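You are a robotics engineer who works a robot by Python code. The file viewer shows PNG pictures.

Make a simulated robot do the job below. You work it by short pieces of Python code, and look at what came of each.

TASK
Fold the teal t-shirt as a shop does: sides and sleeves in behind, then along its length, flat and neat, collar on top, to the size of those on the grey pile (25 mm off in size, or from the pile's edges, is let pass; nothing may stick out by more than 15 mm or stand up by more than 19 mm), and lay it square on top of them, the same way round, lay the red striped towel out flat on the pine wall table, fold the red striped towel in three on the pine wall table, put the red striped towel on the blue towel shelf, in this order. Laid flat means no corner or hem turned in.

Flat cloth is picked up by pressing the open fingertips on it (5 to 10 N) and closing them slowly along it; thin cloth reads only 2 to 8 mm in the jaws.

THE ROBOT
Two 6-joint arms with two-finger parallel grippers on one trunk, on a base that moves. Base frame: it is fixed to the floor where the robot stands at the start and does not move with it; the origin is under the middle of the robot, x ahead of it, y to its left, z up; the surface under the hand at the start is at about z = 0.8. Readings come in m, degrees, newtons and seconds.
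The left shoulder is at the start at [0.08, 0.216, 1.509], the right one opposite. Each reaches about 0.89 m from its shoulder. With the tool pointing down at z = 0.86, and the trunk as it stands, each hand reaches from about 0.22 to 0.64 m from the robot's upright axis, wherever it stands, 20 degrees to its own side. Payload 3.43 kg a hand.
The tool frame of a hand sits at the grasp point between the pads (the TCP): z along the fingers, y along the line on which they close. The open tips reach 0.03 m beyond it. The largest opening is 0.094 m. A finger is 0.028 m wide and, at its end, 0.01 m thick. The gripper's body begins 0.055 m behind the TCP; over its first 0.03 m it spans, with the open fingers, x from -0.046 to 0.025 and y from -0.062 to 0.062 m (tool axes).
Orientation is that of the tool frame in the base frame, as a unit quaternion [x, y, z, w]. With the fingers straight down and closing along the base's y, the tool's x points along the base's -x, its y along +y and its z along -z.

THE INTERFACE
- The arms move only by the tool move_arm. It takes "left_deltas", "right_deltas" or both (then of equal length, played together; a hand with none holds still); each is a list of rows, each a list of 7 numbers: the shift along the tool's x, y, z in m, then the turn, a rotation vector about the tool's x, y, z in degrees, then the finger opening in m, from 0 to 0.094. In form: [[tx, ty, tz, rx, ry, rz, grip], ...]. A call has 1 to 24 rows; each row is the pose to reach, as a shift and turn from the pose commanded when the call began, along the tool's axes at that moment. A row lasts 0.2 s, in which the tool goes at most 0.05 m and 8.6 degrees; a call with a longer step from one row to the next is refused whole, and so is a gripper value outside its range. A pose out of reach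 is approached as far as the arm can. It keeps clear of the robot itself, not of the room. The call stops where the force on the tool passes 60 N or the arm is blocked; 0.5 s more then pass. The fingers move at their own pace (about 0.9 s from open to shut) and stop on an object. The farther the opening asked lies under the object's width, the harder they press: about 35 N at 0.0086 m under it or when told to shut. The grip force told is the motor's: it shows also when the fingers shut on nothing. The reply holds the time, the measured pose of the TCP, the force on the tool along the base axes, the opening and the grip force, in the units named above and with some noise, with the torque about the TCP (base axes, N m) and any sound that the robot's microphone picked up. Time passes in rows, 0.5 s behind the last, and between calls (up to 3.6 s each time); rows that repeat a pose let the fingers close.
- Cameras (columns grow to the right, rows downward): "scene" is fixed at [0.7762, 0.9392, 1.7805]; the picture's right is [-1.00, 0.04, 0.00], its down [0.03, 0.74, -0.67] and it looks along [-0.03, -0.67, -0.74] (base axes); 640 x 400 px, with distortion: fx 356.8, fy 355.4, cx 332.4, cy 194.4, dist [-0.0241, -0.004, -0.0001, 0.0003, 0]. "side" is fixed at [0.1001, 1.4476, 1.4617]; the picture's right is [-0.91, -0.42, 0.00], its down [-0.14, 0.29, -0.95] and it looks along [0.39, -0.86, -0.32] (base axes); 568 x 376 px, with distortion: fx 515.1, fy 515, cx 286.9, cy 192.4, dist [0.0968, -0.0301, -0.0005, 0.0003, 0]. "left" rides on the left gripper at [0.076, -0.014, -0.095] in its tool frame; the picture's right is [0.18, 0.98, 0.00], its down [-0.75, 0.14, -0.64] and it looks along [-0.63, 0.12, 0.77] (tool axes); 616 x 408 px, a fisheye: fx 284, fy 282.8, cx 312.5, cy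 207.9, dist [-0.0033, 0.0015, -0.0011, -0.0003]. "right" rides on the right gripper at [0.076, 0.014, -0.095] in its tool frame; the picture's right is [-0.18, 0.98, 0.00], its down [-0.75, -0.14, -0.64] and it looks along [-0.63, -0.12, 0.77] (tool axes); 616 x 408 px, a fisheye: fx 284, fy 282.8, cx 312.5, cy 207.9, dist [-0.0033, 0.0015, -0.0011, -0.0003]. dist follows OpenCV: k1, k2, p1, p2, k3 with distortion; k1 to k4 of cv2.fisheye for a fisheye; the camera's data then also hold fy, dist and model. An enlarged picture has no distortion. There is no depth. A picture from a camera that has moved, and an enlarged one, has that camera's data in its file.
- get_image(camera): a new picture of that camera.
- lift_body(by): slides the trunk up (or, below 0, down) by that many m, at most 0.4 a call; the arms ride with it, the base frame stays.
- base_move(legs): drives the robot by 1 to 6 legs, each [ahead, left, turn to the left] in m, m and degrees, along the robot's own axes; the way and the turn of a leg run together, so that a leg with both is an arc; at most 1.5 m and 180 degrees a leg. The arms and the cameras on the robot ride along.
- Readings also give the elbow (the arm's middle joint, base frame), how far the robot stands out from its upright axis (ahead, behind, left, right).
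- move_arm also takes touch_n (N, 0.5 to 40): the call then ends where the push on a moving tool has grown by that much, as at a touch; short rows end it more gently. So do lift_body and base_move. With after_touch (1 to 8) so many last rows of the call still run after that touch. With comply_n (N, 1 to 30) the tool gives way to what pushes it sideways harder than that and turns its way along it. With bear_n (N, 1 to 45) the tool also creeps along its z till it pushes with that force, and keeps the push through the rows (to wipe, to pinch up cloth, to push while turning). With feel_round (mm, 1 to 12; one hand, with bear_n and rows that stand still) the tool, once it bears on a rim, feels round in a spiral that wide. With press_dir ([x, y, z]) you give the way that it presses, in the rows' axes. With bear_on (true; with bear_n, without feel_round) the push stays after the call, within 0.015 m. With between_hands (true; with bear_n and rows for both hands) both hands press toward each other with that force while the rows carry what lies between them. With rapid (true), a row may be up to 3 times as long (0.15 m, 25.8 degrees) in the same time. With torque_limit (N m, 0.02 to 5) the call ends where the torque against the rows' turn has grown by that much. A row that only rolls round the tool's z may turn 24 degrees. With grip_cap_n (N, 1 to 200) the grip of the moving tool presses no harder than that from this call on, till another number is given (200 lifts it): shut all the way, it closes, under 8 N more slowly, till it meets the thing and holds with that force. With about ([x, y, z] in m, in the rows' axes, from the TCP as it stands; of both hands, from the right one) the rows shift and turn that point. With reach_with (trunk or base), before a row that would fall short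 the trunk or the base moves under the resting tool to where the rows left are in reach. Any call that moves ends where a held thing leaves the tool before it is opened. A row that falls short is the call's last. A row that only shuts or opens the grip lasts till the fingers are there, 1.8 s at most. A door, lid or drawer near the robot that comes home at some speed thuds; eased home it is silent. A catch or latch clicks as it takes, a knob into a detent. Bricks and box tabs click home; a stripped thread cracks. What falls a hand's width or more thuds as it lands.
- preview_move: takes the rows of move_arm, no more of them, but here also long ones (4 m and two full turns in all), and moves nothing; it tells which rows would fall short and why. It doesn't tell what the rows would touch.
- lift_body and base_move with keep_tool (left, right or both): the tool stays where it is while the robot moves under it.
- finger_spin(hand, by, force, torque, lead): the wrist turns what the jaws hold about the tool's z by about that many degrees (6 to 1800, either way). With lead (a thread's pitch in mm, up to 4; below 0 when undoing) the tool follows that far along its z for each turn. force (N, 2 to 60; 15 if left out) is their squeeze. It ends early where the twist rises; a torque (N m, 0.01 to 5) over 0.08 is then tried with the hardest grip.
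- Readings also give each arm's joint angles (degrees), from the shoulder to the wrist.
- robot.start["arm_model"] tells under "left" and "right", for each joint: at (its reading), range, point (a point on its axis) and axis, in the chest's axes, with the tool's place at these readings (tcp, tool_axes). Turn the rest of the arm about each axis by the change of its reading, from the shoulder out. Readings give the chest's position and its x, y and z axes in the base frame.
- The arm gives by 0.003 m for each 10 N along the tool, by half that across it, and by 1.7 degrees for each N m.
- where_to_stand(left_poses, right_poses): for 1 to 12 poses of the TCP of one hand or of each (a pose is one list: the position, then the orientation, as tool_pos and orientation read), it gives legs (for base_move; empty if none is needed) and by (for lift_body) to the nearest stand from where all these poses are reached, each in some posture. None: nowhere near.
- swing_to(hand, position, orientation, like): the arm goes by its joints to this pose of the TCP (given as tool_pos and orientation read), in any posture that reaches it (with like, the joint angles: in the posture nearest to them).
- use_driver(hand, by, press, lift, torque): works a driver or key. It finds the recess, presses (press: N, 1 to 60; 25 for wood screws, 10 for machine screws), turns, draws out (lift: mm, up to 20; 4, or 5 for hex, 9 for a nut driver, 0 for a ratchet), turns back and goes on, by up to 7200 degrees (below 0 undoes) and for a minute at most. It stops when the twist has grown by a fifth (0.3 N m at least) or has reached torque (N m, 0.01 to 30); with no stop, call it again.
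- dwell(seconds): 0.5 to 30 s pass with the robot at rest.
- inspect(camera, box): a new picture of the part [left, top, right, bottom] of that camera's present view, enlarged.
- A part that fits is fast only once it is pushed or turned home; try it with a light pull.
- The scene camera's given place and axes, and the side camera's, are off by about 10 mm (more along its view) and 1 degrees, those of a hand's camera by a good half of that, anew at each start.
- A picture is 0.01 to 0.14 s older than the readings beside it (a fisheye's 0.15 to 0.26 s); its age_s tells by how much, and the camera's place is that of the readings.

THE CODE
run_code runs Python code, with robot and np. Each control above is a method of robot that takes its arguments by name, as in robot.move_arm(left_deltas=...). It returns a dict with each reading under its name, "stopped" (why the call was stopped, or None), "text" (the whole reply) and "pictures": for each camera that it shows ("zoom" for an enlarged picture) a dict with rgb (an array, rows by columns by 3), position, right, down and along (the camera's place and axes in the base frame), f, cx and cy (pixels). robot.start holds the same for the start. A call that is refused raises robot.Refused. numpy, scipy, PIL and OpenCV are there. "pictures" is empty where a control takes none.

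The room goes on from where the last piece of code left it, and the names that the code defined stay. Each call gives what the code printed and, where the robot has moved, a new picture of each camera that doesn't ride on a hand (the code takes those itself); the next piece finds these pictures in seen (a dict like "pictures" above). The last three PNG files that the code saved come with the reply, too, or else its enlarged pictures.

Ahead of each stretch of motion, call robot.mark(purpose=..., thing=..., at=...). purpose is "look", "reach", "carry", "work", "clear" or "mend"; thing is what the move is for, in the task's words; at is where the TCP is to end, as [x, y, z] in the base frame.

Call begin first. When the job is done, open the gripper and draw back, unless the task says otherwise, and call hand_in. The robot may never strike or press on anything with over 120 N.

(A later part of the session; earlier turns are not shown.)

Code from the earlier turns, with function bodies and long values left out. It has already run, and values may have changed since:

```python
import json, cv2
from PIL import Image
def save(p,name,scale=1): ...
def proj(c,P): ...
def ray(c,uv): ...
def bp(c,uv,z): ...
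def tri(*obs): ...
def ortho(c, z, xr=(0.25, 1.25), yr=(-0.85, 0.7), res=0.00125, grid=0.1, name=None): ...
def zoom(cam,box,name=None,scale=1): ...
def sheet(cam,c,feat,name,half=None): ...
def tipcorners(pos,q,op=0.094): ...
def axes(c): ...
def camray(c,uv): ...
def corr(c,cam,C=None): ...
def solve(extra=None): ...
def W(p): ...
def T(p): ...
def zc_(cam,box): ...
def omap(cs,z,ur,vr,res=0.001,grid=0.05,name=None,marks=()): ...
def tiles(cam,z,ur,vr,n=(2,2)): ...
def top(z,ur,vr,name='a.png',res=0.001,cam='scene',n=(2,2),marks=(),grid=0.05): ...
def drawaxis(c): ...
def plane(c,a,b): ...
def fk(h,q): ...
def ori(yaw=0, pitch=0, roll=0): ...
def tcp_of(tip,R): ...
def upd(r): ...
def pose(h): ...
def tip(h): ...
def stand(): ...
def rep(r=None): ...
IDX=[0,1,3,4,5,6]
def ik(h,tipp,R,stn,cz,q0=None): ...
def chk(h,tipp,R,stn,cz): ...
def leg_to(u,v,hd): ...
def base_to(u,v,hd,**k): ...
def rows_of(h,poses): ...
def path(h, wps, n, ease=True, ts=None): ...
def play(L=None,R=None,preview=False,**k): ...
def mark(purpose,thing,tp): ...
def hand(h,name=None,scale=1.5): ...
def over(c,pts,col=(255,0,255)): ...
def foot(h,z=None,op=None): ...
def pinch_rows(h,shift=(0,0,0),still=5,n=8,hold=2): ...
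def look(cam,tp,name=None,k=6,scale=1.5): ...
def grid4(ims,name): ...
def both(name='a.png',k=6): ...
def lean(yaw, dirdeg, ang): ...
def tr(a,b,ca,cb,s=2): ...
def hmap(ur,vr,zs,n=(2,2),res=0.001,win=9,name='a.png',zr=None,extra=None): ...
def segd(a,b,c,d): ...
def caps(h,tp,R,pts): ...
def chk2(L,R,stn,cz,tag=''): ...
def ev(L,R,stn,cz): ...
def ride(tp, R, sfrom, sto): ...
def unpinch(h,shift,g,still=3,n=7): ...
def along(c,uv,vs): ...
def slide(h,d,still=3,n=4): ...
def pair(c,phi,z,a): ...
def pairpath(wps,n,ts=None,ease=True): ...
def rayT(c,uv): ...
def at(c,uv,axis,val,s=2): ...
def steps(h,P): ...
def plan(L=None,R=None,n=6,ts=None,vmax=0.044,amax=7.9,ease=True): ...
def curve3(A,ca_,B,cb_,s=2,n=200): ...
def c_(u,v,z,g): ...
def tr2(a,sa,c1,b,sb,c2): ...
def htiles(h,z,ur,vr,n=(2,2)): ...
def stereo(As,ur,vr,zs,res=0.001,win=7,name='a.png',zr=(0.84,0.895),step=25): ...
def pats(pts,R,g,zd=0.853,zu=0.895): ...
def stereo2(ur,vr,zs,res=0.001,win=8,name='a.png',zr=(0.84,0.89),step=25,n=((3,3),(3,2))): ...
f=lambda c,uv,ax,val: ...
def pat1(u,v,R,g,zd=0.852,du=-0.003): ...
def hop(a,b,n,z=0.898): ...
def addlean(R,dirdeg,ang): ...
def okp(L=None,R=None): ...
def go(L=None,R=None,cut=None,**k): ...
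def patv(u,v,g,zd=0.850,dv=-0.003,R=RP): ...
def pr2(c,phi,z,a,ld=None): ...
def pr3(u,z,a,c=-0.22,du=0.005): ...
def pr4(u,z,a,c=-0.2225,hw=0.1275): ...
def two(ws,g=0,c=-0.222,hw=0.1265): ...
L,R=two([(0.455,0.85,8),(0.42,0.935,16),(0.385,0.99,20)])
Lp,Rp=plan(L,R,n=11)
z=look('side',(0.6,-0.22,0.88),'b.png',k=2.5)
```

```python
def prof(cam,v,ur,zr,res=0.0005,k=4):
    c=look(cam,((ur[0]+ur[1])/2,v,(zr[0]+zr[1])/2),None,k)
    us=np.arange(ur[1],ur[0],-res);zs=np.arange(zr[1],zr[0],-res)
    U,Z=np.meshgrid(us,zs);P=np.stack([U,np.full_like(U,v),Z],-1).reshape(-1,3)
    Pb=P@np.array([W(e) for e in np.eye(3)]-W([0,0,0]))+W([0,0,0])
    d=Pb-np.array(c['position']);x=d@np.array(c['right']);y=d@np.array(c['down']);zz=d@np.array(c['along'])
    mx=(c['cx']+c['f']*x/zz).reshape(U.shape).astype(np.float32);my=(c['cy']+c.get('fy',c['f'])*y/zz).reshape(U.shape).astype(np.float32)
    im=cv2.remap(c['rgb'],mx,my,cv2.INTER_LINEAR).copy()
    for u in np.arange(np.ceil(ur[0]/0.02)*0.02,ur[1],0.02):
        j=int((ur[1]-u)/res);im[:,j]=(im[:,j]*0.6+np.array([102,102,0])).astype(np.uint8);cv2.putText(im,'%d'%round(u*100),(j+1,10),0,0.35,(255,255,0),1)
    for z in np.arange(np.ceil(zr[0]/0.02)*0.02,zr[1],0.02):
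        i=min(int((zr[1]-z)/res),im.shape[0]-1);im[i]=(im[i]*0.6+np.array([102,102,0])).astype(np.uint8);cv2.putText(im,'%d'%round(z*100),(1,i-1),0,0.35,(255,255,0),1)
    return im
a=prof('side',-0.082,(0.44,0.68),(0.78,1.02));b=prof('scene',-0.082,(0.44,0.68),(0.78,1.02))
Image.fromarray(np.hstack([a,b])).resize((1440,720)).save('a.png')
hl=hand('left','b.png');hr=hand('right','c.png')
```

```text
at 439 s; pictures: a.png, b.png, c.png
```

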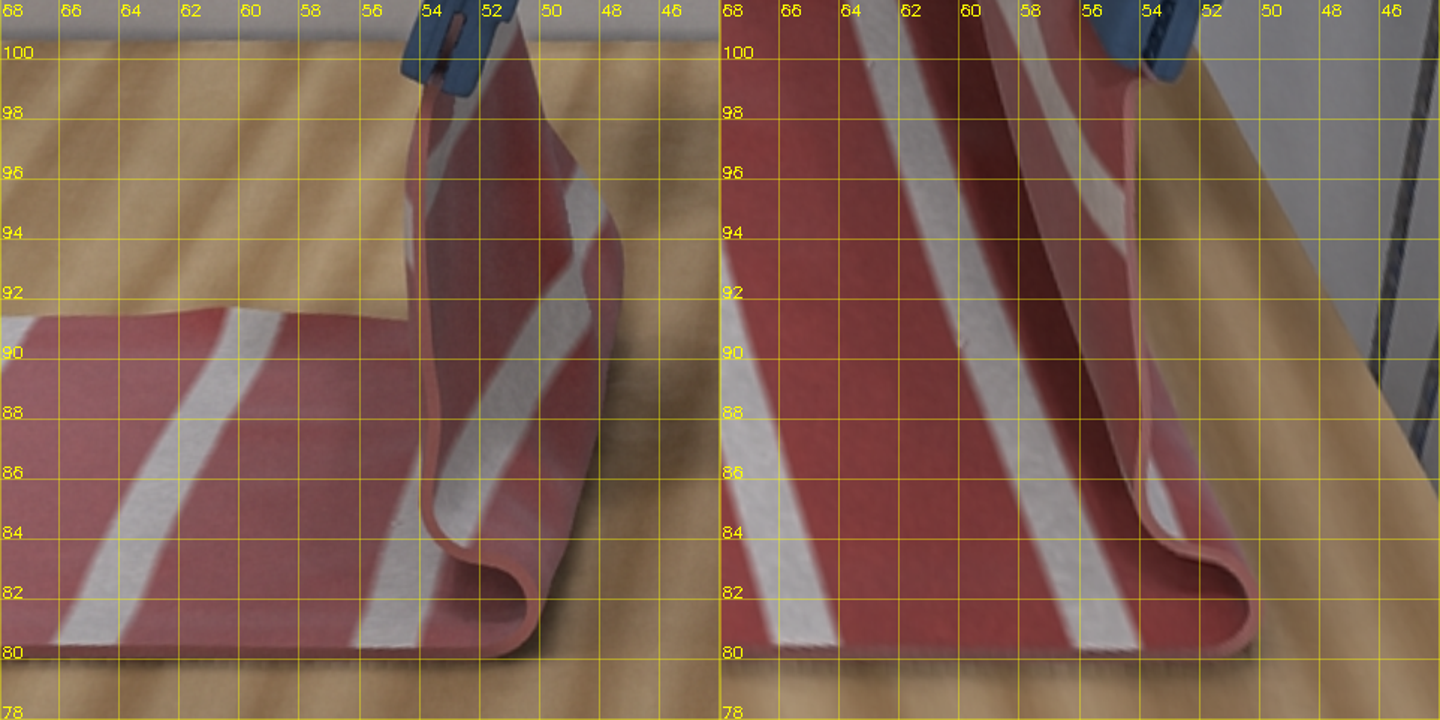

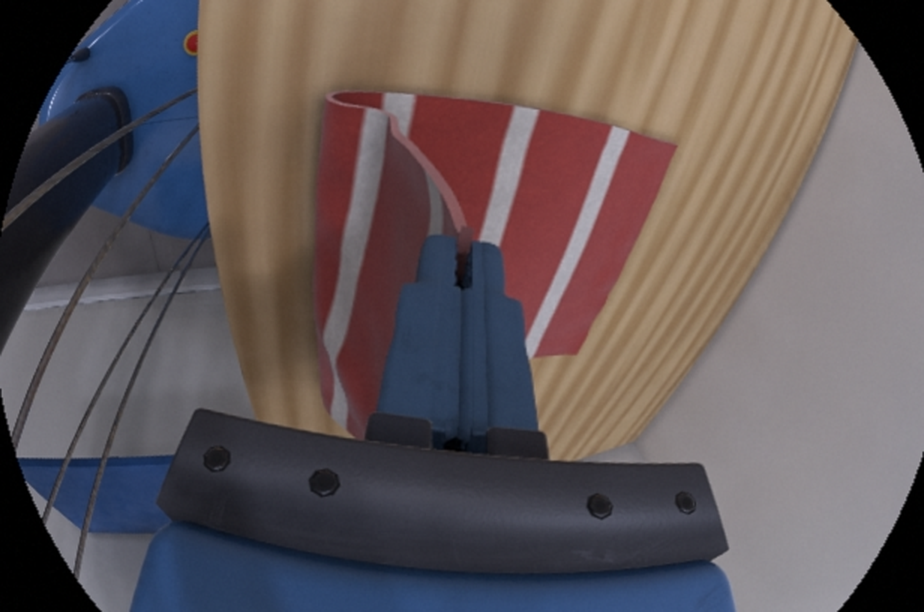

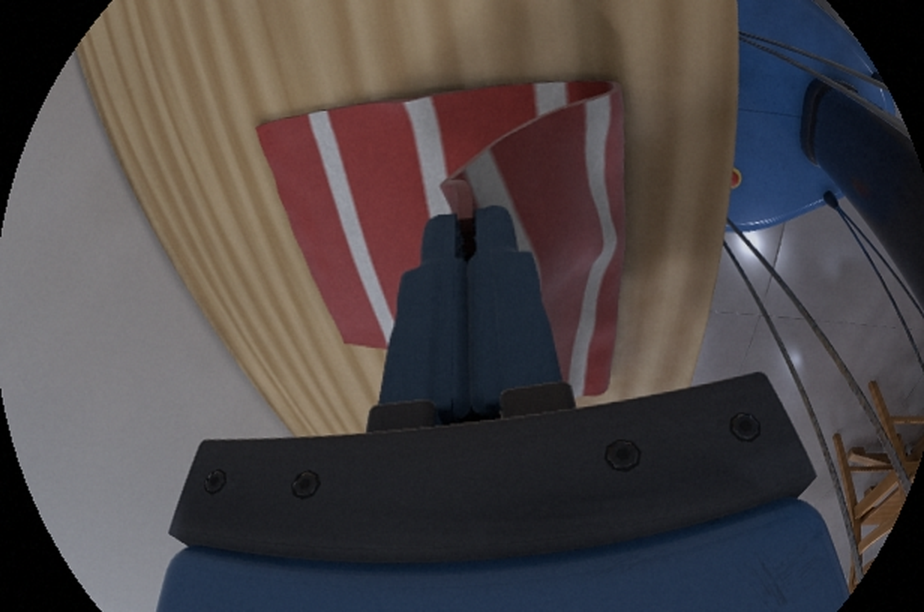

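```python
def two(ws,g=0,c=-0.231,hw=0.1265,sk=0.0065):
    L=[];R=[];yw=-np.degrees(np.arctan2(sk,hw))
    for w in ws:
        u,z,a=w[:3];gg=w[3] if len(w)>3 else g;ld=(180 if a>=0 else 0)+yw
        L.append((np.array([u+sk,c+hw,z]),lean(-90+yw,ld,abs(a)),gg));R.append((np.array([u-sk,c-hw,z]),lean(90+yw,ld,abs(a)),gg))
    return L,R
L,R=two([(0.485,0.978,14),(0.452,0.955,8)],c=-0.228)
chk2(L[-1],R[-1],stand(),1.504)
Lp,Rp=plan(L,R,n=6);r=go(Lp,Rp)
def prof2(name='a.png',v=-0.082,ur=(0.42,0.66),zr=(0.78,1.0)):
    a=prof('side',v,ur,zr);b=prof('scene',v,ur,zr);im=np.hstack([a,b]);Image.fromarray(im).resize((int(im.shape[1]*1.5),int(im.shape[0]*1.5))).save(name)
prof2()
hr=hand('right','c.png')
```

```text
err 0.0 0.0 gap 0.153 (1, 1) [-29 -30 129  -4 -92 -64] [-35 -31 130  -5 -93 -53] elb z 1.17 1.17
every row is in reach
left tip [ 0.4601 -0.1011  0.9546] z [ 0.14 -0.01 -0.99] open 0.0036 gf 4.5 F [0.8, -0.2, 2.4] q [-28.6, -29.2, 0.0, 129.0, -3.2, -92.6, -64.8]
right tip [ 0.4477 -0.3548  0.9547] z [ 0.14 -0.01 -0.99] open 0.0042 gf 5.7 F [1.2, 1.4, 0.4] q [-33.5, -30.4, 0.0, 129.6, -4.8, -92.7, -54.0]
stand [ 0.197 -0.231 -0.1  ] chest z 1.5043 t 440.2
at 441 s; pictures: scene, side, a.png, c.png
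```

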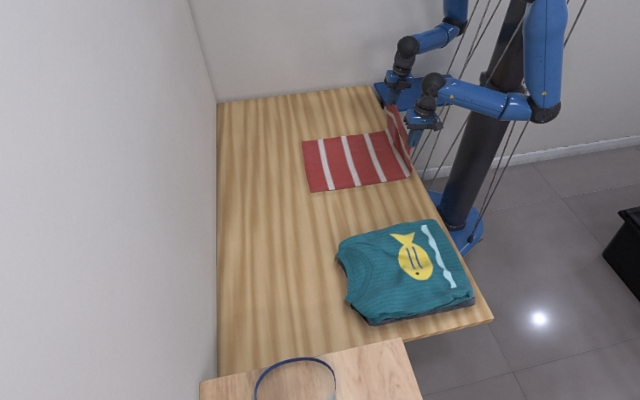

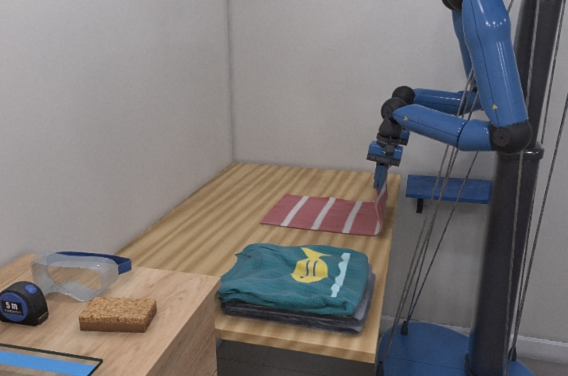

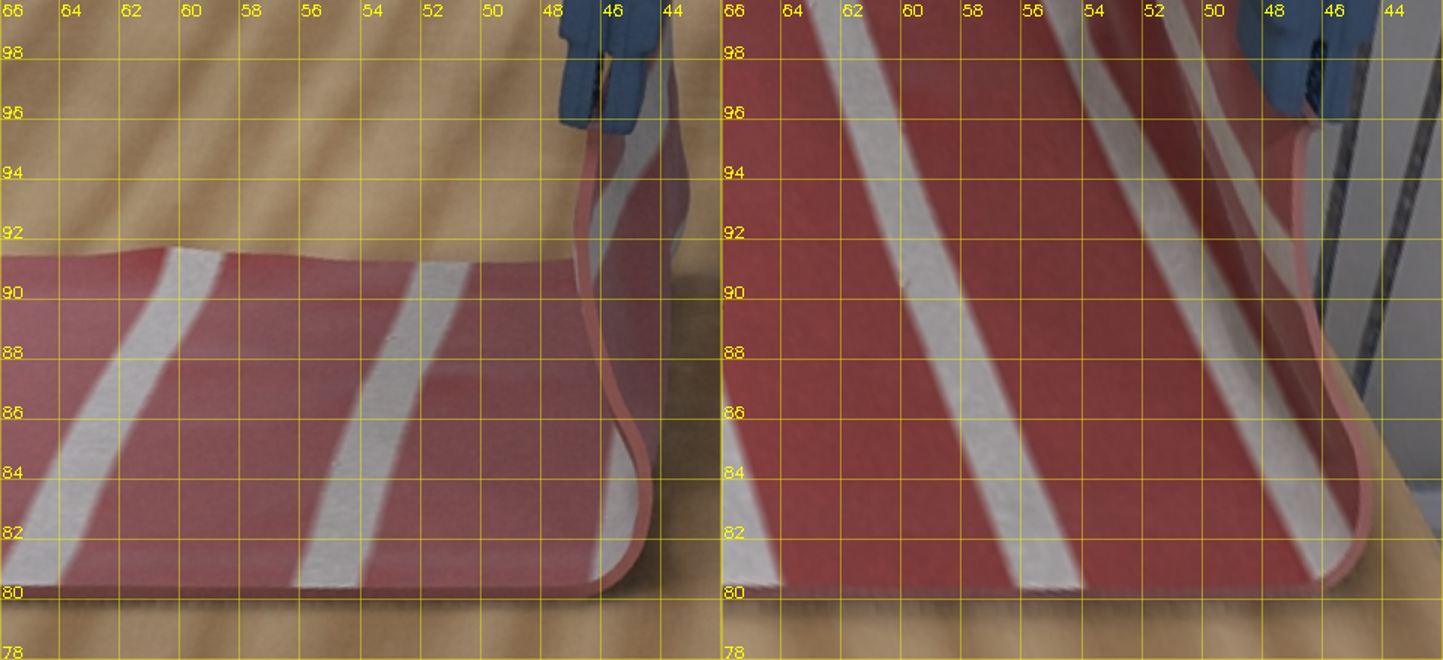

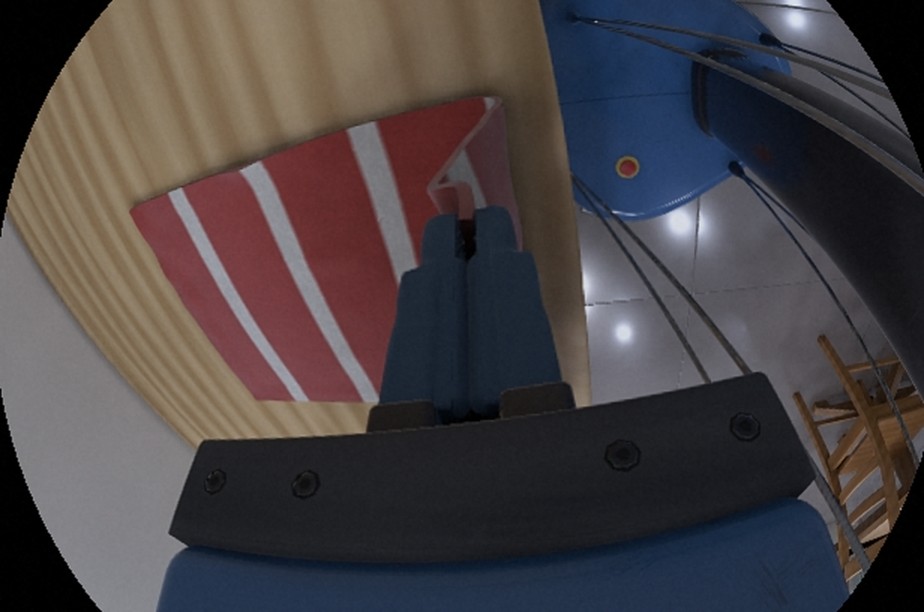

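```python
L,R=two([(0.505,0.955,2),(0.56,0.93,-6),(0.598,0.885,-16),(0.613,0.85,-24),(0.6155,0.822,-29)],c=-0.2325)
Lp,Rp=plan(L,R,n=13);r=go(Lp,Rp)
prof2(ur=(0.44,0.70),zr=(0.78,0.92))
im=top(0.806,(0.40,0.90),(-0.45,0.0),'b.png',res=0.0007)
hr=hand('right','c.png')
```

```text
every row is in reach
left tip [ 0.6226 -0.1059  0.8221] z [-0.48  0.03 -0.88] open 0.0036 gf 4.1 F [0.2, 0.6, 2.1] q [-12.0, 28.1, 0.0, 35.6, 4.1, -92.2, -81.8]
right tip [ 0.6081 -0.3586  0.8215] z [-0.49  0.03 -0.87] open 0.004 gf 4.5 F [-2.0, 0.8, 0.4] q [-10.2, 23.6, 0.0, 43.0, 6.6, -95.1, -77.7]
stand [ 0.196 -0.231 -0.1  ] chest z 1.5043 t 444.1
at 444 s; pictures: scene, side, a.png, b.png, c.png
```

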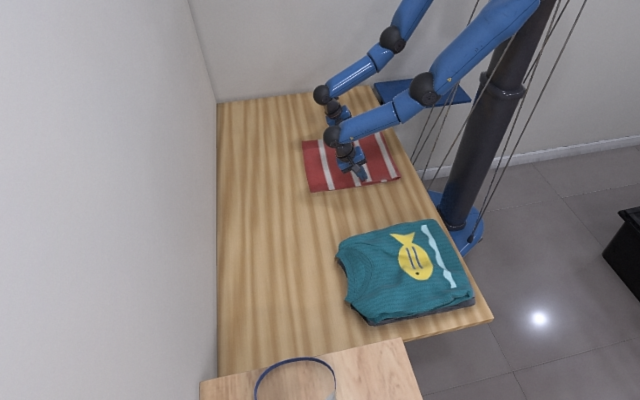

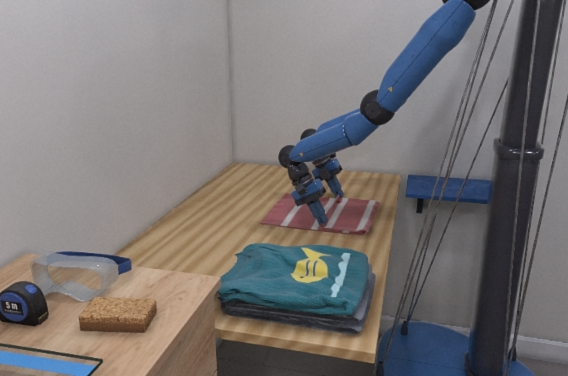

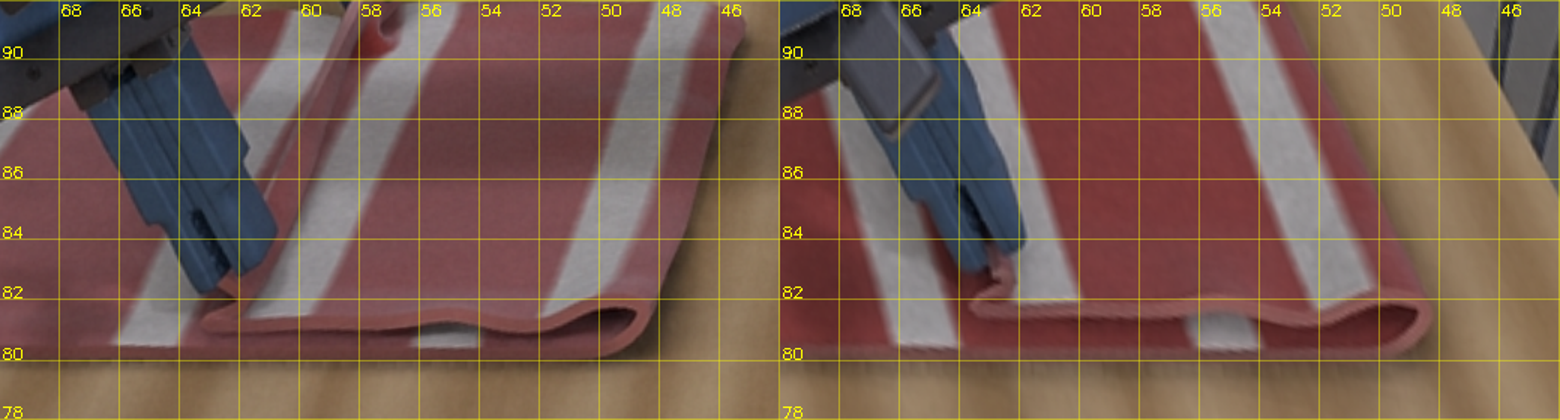

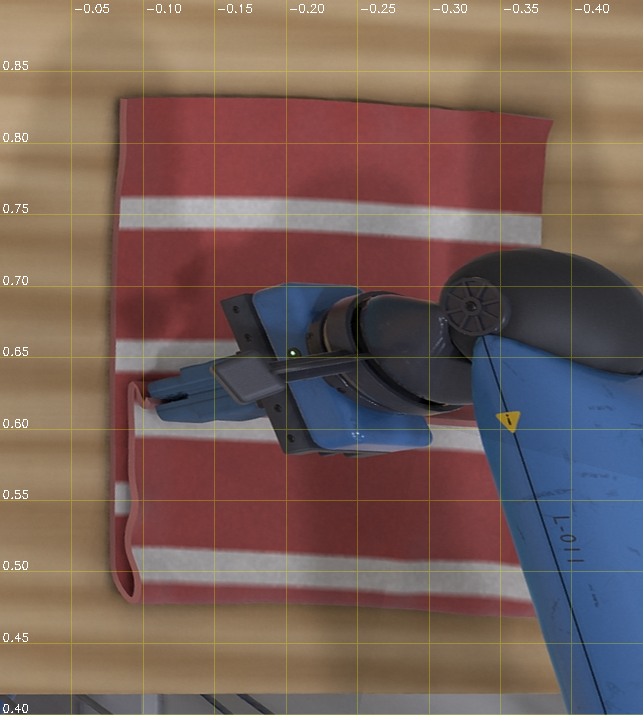

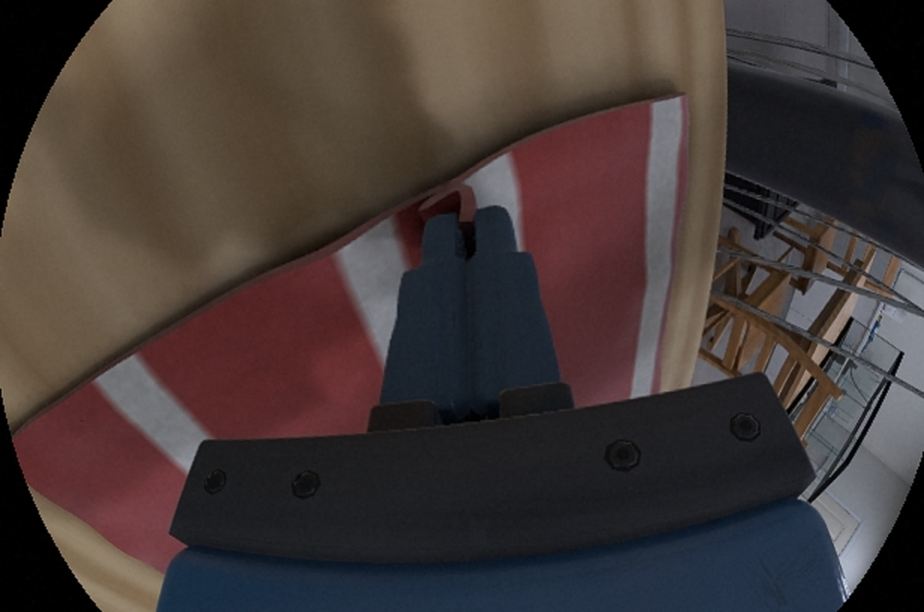

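```python
mark('mend','red striped towel',(0.615,-0.106,0.822))
L,R=two([(0.585,0.868,-18),(0.525,0.932,-4),(0.48,0.962,4),(0.452,0.957,8)],c=-0.229)
Lp,Rp=plan(L,R,n=9);r=go(Lp,Rp)
prof2()
```

```text
every row is in reach
left tip [ 0.4591 -0.1023  0.9576] z [ 0.14 -0.01 -0.99] open 0.0036 gf 3.9 F [1.7, 0.9, 1.6] q [-29.2, -29.1, 0.0, 129.5, -3.3, -93.1, -64.1]
right tip [ 0.4458 -0.3565  0.9574] z [ 0.14 -0.01 -0.99] open 0.004 gf 4.5 F [1.9, -0.3, 0.9] q [-33.3, -30.8, 0.0, 130.3, -4.7, -92.9, -54.3]
stand [ 0.197 -0.231 -0.1  ] chest z 1.5043 t 446.4
at 447 s; pictures: scene, side, a.png
```

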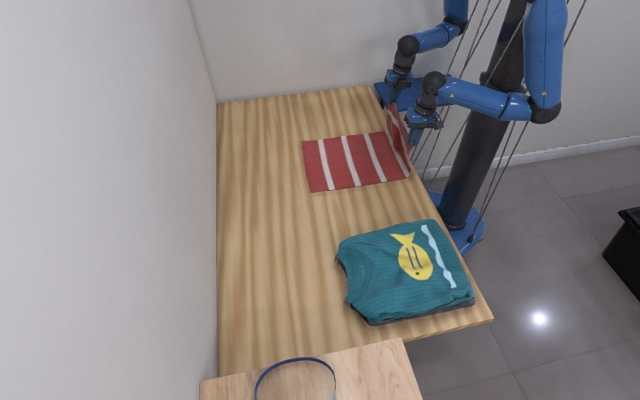

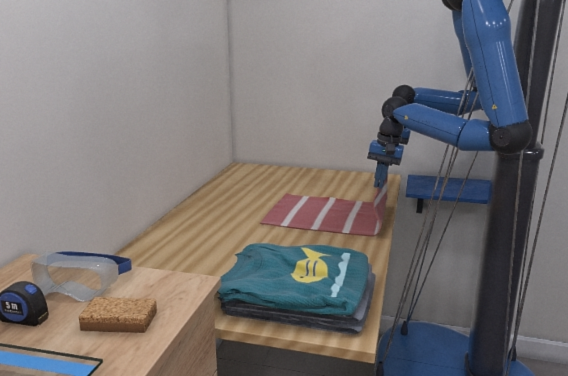

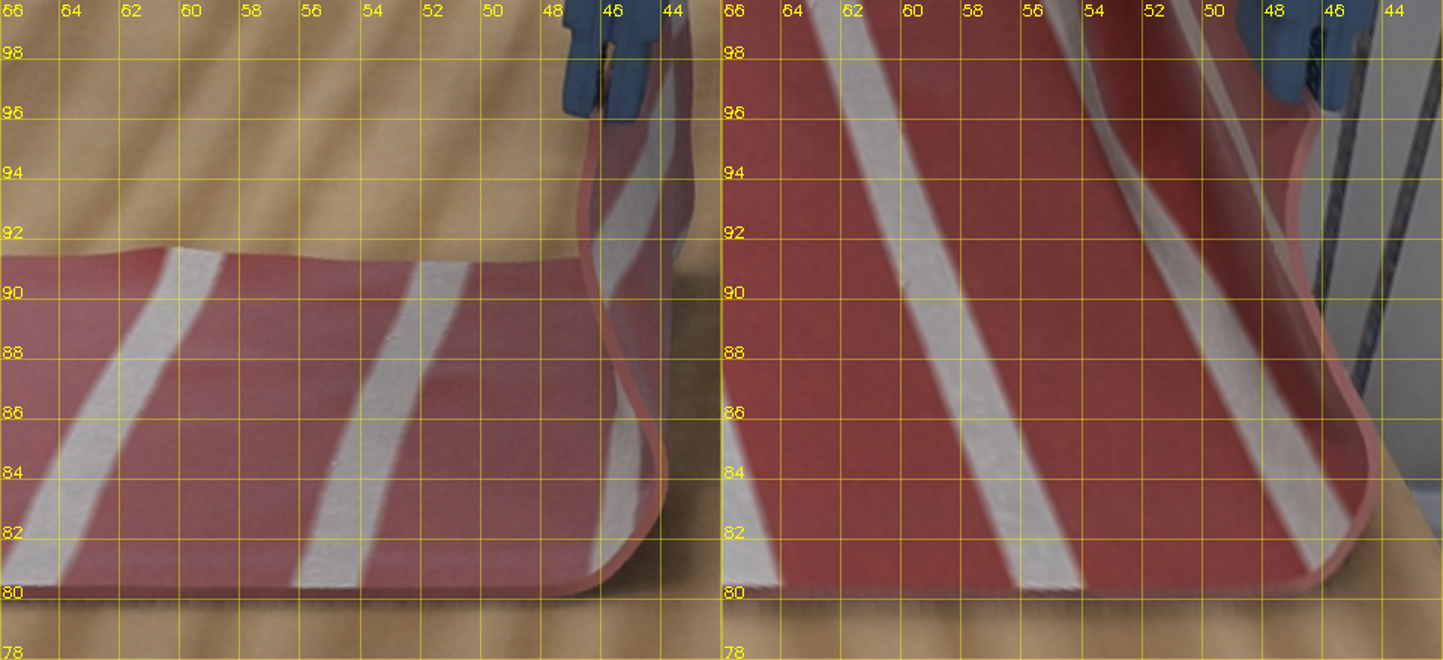

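```python
mark('work','red striped towel',(0.605,-0.106,0.822))
L,R=two([(0.494,0.941,2),(0.535,0.913,-6),(0.57,0.878,-15),(0.59,0.848,-24),(0.598,0.822,-30)],c=-0.2315)
Lp,Rp=plan(L,R,n=12);r=go(Lp,Rp)
prof2(ur=(0.44,0.70),zr=(0.78,0.92))
im=top(0.81,(0.40,0.90),(-0.45,0.0),'b.png',res=0.0007)
hr=hand('right','c.png')
```

```text
every row is in reach
left tip [ 0.6042 -0.1044  0.8226] z [-0.5   0.03 -0.86] open 0.0042 gf 6.4 F [0.6, 1.3, 5.3] q [-12.2, 24.5, 0.0, 41.2, 4.4, -95.6, -81.6]
right tip [ 0.5908 -0.358   0.8206] z [-0.5   0.02 -0.86] open 0.0038 gf 3.9 F [-1.0, 0.5, 1.0] q [-10.8, 20.7, 0.0, 46.9, 6.6, -97.2, -77.4]
stand [ 0.197 -0.231 -0.1  ] chest z 1.5044 t 450.1
at 450 s; pictures: scene, side, a.png, b.png, c.png
```

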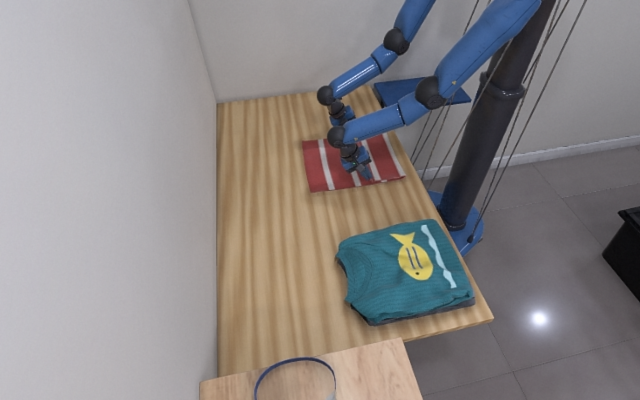

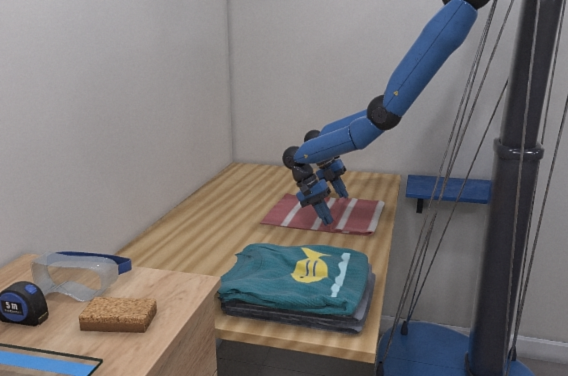

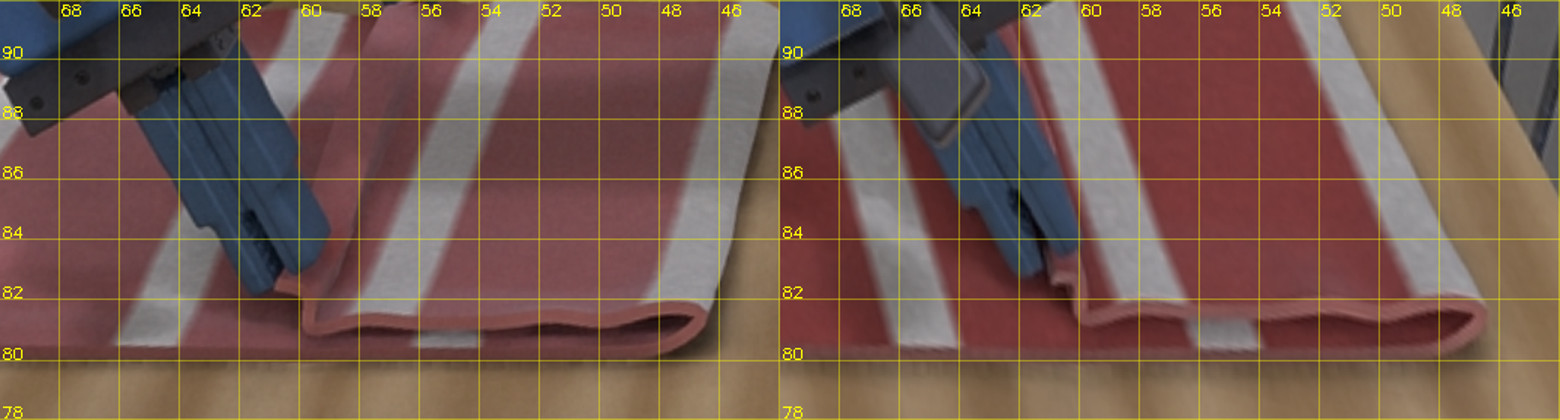

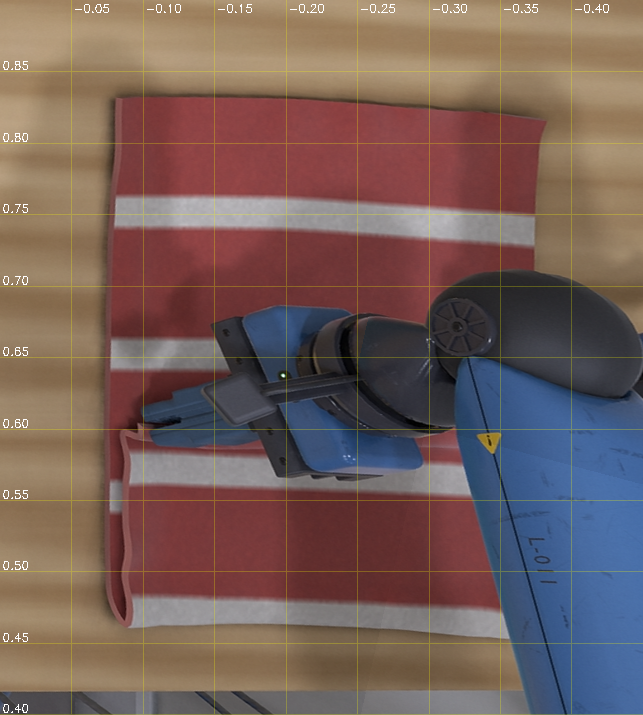

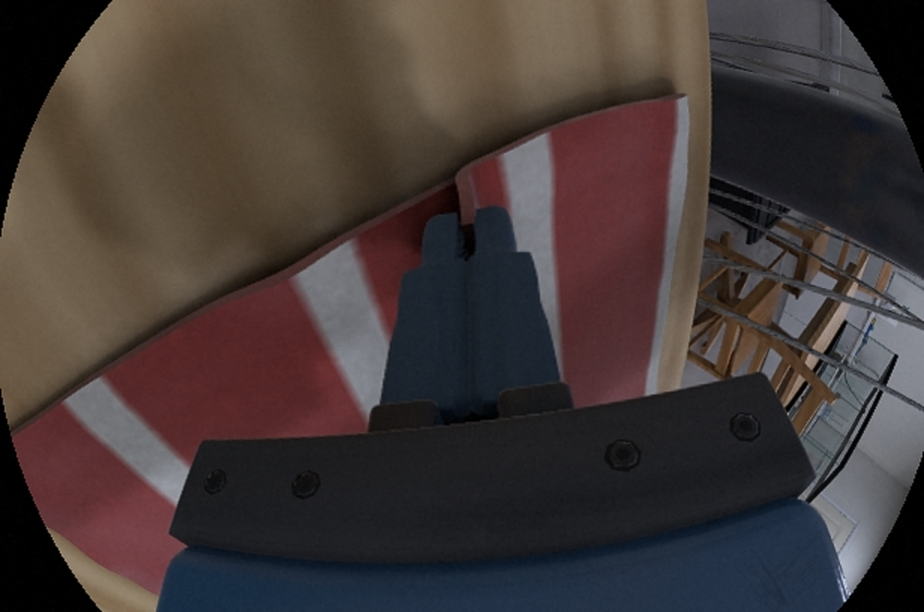

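```python
cur=stand()
for w in [(0.66,0.85,-24),(0.72,0.91,-8),(0.79,0.965,4),(0.80,0.965,0)]:
    L,R=two([w],c=-0.234);chk2(L[0],R[0],cur,1.504,str(w))
for w in [(0.818,0.803,-2),(0.76,0.88,10),(0.70,0.94,18),(0.645,0.98,22),(0.58,0.93,35),(0.52,0.87,50),(0.475,0.828,60),(0.43,0.828,60)]:
    L,R=two([w],c=-0.234);chk2(L[0],R[0],cur,1.375,str(w))
```

```text
(0.66, 0.85, -24) err 0.0 0.0 gap 0.153 (1, 1) [-11  29  42   3 -94 -82] [-10  25  48   5 -97 -78] elb z 1.20 1.19
(0.72, 0.91, -8) err 0.0 0.0 gap 0.153 (1, 1) [-11  23  66   1 -97 -82] [-10  20  70   2 -98 -77] elb z 1.18 1.18
(0.79, 0.965, 4) err 0.0 0.0 gap 0.153 (1, 1) [-10  26  72  -1 -94 -83] [-10  24  75  -1 -95 -77] elb z 1.19 1.19
(0.8, 0.965, 0) err 0.0 0.0 gap 0.153 (1, 1) [-10  31  63   0 -94 -83] [-10  28  68   0 -96 -78] elb z 1.21 1.20
(0.818, 0.803, -2) err 0.0 0.0 gap 0.153 (1, 1) [ -9  38  45   0 -85 -84] [ -9  35  51   0 -88 -78] elb z 1.11 1.10
(0.76, 0.88, 10) err 0.0 0.0 gap 0.153 (1, 1) [-11  18  91  -1 -99 -82] [ -12   16   94   -3 -100  -76] elb z 1.04 1.04
(0.7, 0.94, 18) err 0.0 0.0 gap 0.153 (1, 1) [ -14    7  116   -3 -106  -81] [ -15    6  118   -6 -106  -75] elb z 1.02 1.02
(0.645, 0.98, 22) err 0.0 0.0 gap 0.153 (1, 1) [ -17    0  132   -6 -110  -79] [ -18   -1  133   -8 -111  -73] elb z 1.01 1.01
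(0.58, 0.93, 35) err 0.0 0.0 gap 0.153 (1, 1) [-26 -24 137 -13 -81 -69] [-30 -25 138 -18 -83 -60] elb z 1.03 1.03
(0.52, 0.87, 50) err 0.0 0.0 gap 0.153 (1, 1) [-49 -40 127 -42 -56 -29] [-59 -40 127 -47 -67 -17] elb z 1.08 1.07
(0.475, 0.828, 60) err 0.0 0.0 gap 0.153 (1, 1) [-89 -41 113 -62 -78  14] [-96 -39 113 -59 -90  18] elb z 1.08 1.07
(0.43, 0.828, 60) err 15.2 21.2 gap 0.134 (1, 1) [-107  -40  114  -55  -94   21] [-107  -37  113  -53 -101   22] elb z 1.07 1.06
at 450 s; pictures: none, as the robot has not moved
```

```python
L,R=two([(0.603,0.8215,-31),(0.609,0.821,-32),(0.611,0.821,-32),(0.611,0.821,-32,0.016),(0.613,0.8225,-32,0.016),(0.619,0.825,-32,0.016),(0.630,0.830,-31,0.018),(0.646,0.841,-28,0.022),(0.668,0.86,-22,0.028),(0.695,0.885,-15,0.034),(0.725,0.912,-8,0.036),(0.755,0.938,-3,0.036),(0.78,0.955,0,0.036),(0.795,0.962,0,0.036)],c=-0.2315)
r=go(L[:4],R[:4])
mark('reach','red striped towel',(0.825,-0.108,0.808))
r=go(L[4:],R[4:])
prof2(ur=(0.44,0.70),zr=(0.78,0.92))
im=top(0.81,(0.40,0.90),(-0.45,0.0),'b.png',res=0.0007)
hr=hand('right','c.png')
```

```text
every row is in reach
left tip [ 0.618  -0.1053  0.8197] z [-0.53  0.02 -0.85] open 0.0155 gf 0.1 F [-1.1, 1.6, 1.8] q [-11.6, 32.5, 0.0, 25.7, 4.8, -89.6, -82.4]
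right tip [ 0.6055 -0.3578  0.8211] z [-0.53  0.03 -0.85] open 0.0158 gf 0.0 F [-2.0, 0.0, 0.4] q [-10.1, 26.4, 0.0, 37.1, 7.0, -94.6, -78.2]
stand [ 0.197 -0.231 -0.1  ] chest z 1.5043 t 451.5
every row is in reach
left tip [ 0.8011 -0.1059  0.9624] z [ 0.  0. -1.] open 0.0365 gf 0.1 F [0.3, 0.7, 1.7] q [-10.0, 30.4, 0.0, 63.9, -0.2, -94.4, -83.1]
right tip [ 0.7883 -0.358   0.9623] z [-0.01 -0.   -1.  ] open 0.0367 gf 0.1 F [-1.1, -0.2, -1.0] q [-9.7, 28.0, 0.0, 67.8, -0.1, -96.2, -77.1]
stand [ 0.197 -0.231 -0.1  ] chest z 1.5043 t 454.1
at 454 s; pictures: scene, side, a.png, b.png, c.png
```

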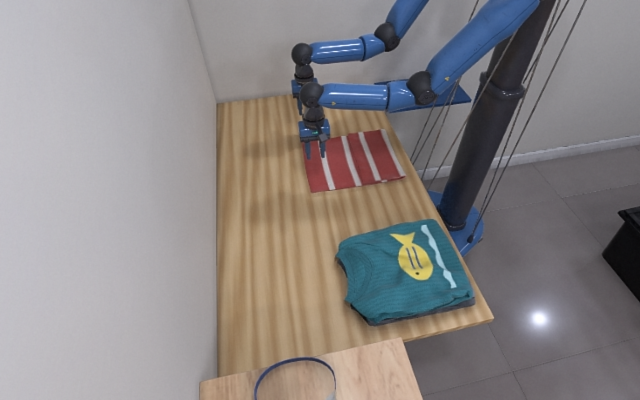

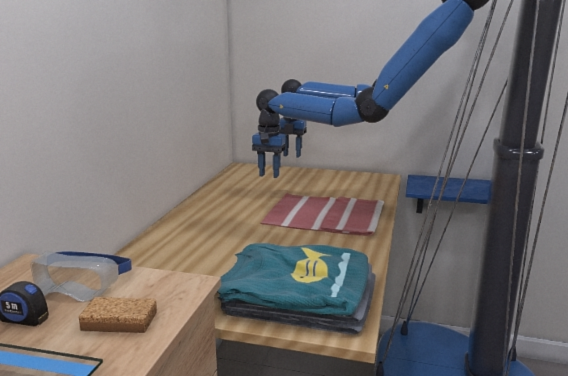

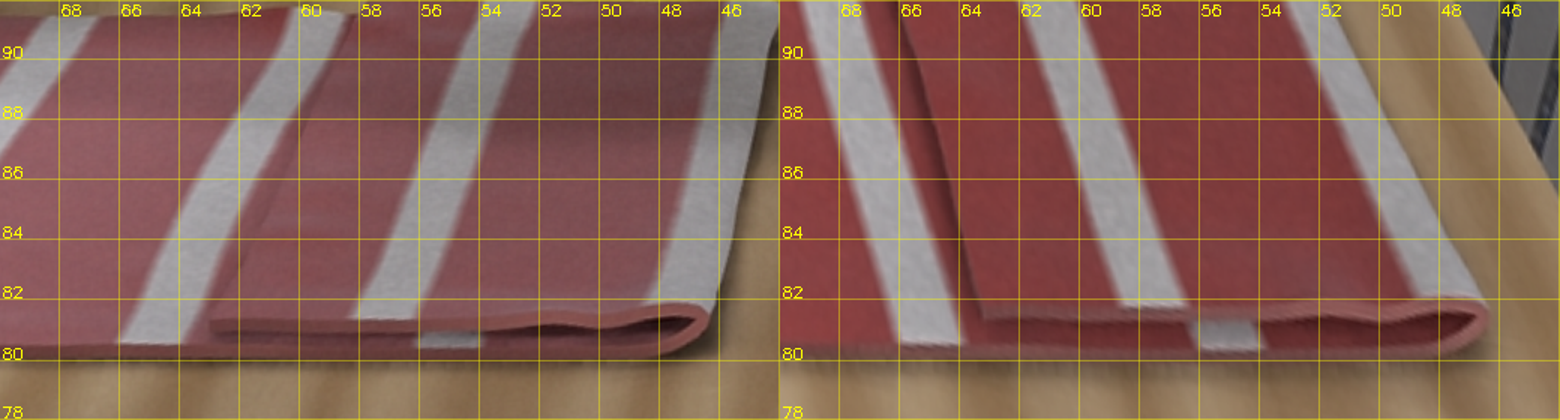

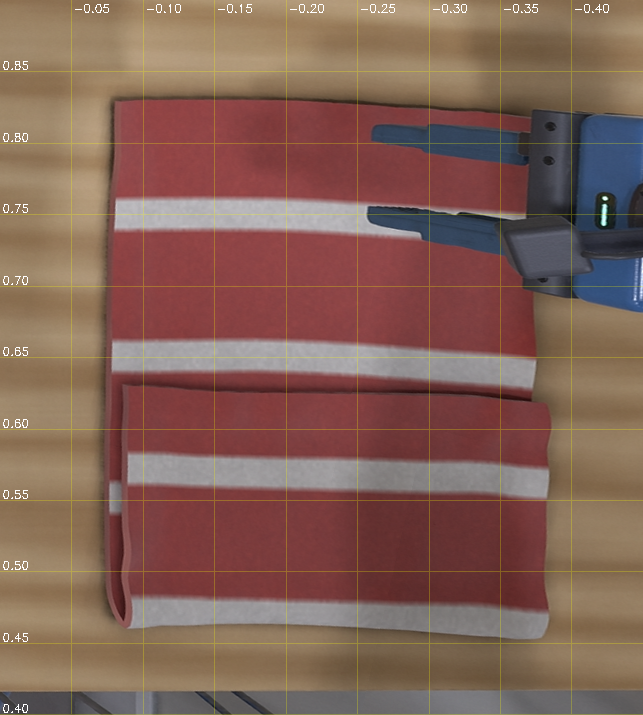

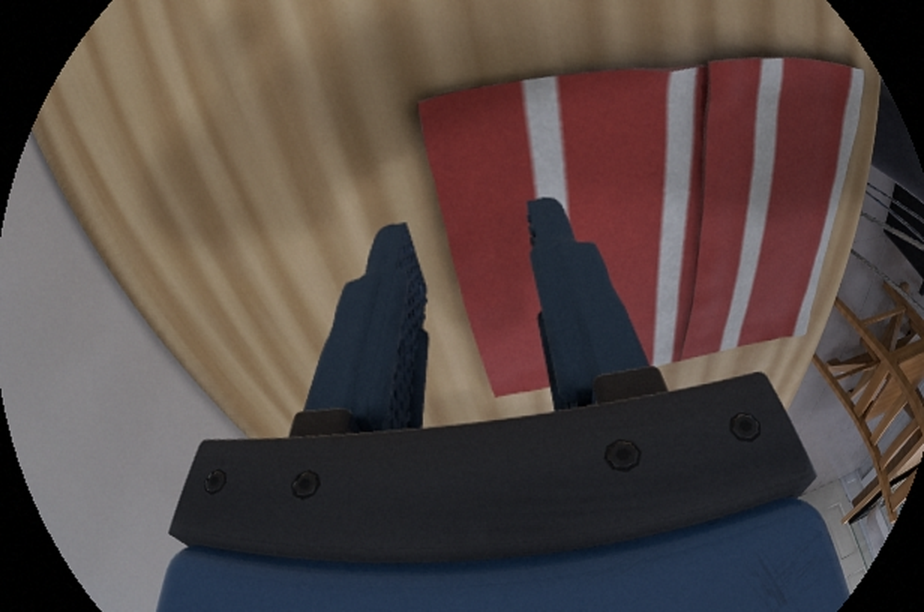

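```python
hl=hand('left','a.png')
print('right corner',at(hr,(420,101),2,0.805,1.5),'left corner from right cam',at(hr,(496,397),2,0.805,1.5))
for cz in (1.389,):
  for w in [(0.818,0.803,-2),(0.765,0.865,6),(0.714,0.92,13),(0.669,0.958,18),(0.643,0.969,20),(0.607,0.953,22),(0.56,0.925,26),(0.525,0.89,30),(0.50,0.86,33),(0.486,0.832,35),(0.472,0.832,35),(0.44,0.85,30),(0.43,0.88,20),(0.455,0.803,5)]:
    L,R=two([w],c=-0.234);q,e,P=ik('right',R[0][0],R[0][1],cur,cz);print(w,round(e,1),np.round(q[IDX]).astype(int),'elbow',np.round(P[3],2),'wrist',np.round(P[5],2))
```

```text
right corner [ 0.8119 -0.381   0.805 ] left corner from right cam [ 0.8256 -0.0813  0.805 ]
(0.818, 0.803, -2) 0.0 [ -9  36  47   0 -84 -78] elbow [ 0.51 -0.41  1.12] wrist [ 0.82 -0.36  1.04]
(0.765, 0.865, 6) 0.0 [-11  18  86  -1 -98 -76] elbow [ 0.42 -0.42  1.06] wrist [ 0.73 -0.36  1.1 ]
(0.714, 0.92, 13) 0.0 [ -13    8  109   -4 -105  -75] elbow [ 0.36 -0.43  1.04] wrist [ 0.65 -0.36  1.15]
(0.669, 0.958, 18) 0.0 [ -16    2  124   -6 -108  -74] elbow [ 0.32 -0.43  1.03] wrist [ 0.59 -0.36  1.18]
(0.643, 0.969, 20) 0.0 [ -18   -3  130   -7 -109  -73] elbow [ 0.3  -0.44  1.03] wrist [ 0.56 -0.36  1.19]
(0.607, 0.953, 22) 0.0 [ -21  -11  134   -9 -103  -70] elbow [ 0.25 -0.46  1.03] wrist [ 0.51 -0.36  1.17]
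(0.56, 0.925, 26) 0.0 [-28 -23 137 -13 -91 -62] elbow [ 0.18 -0.5   1.04] wrist [ 0.45 -0.36  1.14]
(0.525, 0.89, 30) 0.0 [-37 -32 134 -19 -79 -51] elbow [ 0.15 -0.54  1.06] wrist [ 0.4  -0.35  1.09]
(0.5, 0.86, 33) 0.0 [-46 -37 130 -26 -72 -37] elbow [ 0.14 -0.58  1.08] wrist [ 0.37 -0.35  1.06]
(0.486, 0.832, 35) 0.0 [-54 -39 125 -31 -68 -26] elbow [ 0.16 -0.61  1.08] wrist [ 0.34 -0.35  1.02]
(0.472, 0.832, 35) 0.0 [-60 -40 125 -33 -71 -20] elbow [ 0.17 -0.62  1.09] wrist [ 0.33 -0.35  1.02]
(0.44, 0.85, 30) 0.0 [-67 -42 131 -28 -79 -18] elbow [ 0.19 -0.64  1.1 ] wrist [ 0.32 -0.35  1.05]
(0.43, 0.88, 20) 0.0 [-53 -40 139 -17 -87 -35] elbow [ 0.15 -0.61  1.09] wrist [ 0.34 -0.36  1.1 ]
(0.455, 0.803, 5) 0.0 [-30 -29 123  -3 -89 -57] elbow [ 0.15 -0.52  1.05] wrist [ 0.43 -0.36  1.04]
at 454 s; pictures: a.png
```

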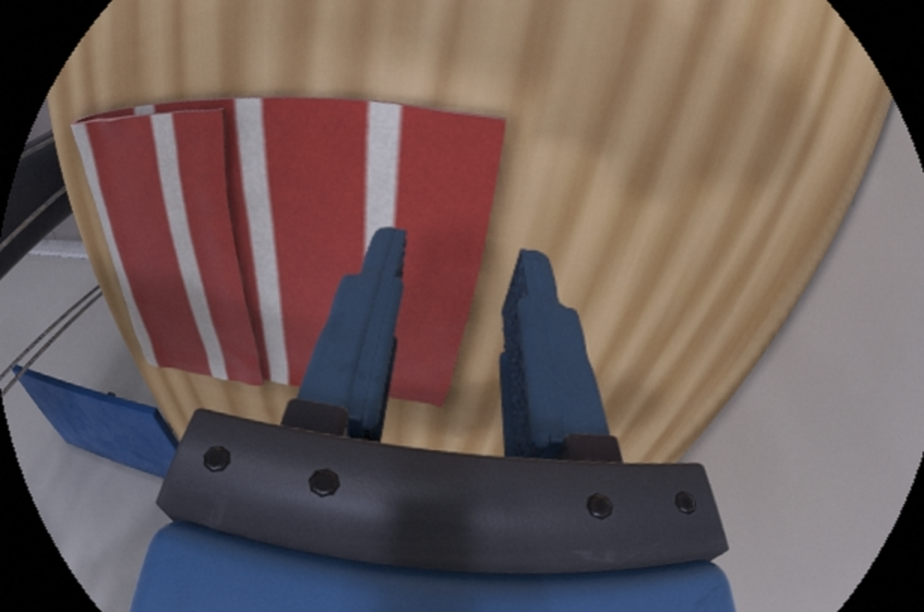

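```python
print('left corner',at(hl,(505,119),2,0.805,1.5),'right',at(hl,(443,405),2,0.805,1.5), 'hem1',at(hl,(223,109),2,0.812,1.5),'spine',at(hl,(73,124),2,0.812,1.5))
print('right hem1',at(hr,(708,62),2,0.812,1.5),'spine',at(hr,(865,70),2,0.812,1.5))
r=upd(robot.lift_body(by=-0.115));rep(r)
hl=hand('left','a.png');hr=hand('right','b.png')
```

```text
left corner [ 0.8276 -0.0891  0.805 ] right [ 0.8164 -0.39    0.805 ] hem1 [ 0.6306 -0.0907  0.812 ] spine [ 0.4629 -0.0888  0.812 ]
right hem1 [ 0.6161 -0.3774  0.812 ] spine [ 0.4477 -0.3745  0.812 ]
left tip [ 0.8015 -0.1059  0.8477] z [ 0.  0. -1.] open 0.0365 gf 0.1 F [2.1, 0.4, 1.1] q [-9.9, 30.5, 0.0, 63.8, -0.2, -94.3, -83.1]
right tip [ 0.7879 -0.3581  0.8479] z [-0.01 -0.   -1.  ] open 0.0367 gf 0.1 F [0.4, 0.1, 0.9] q [-9.7, 27.9, 0.0, 68.0, -0.1, -96.3, -77.1]
stand [ 0.197 -0.231 -0.1  ] chest z 1.3897 t 456.1
at 456 s; pictures: scene, side, a.png, b.png
```

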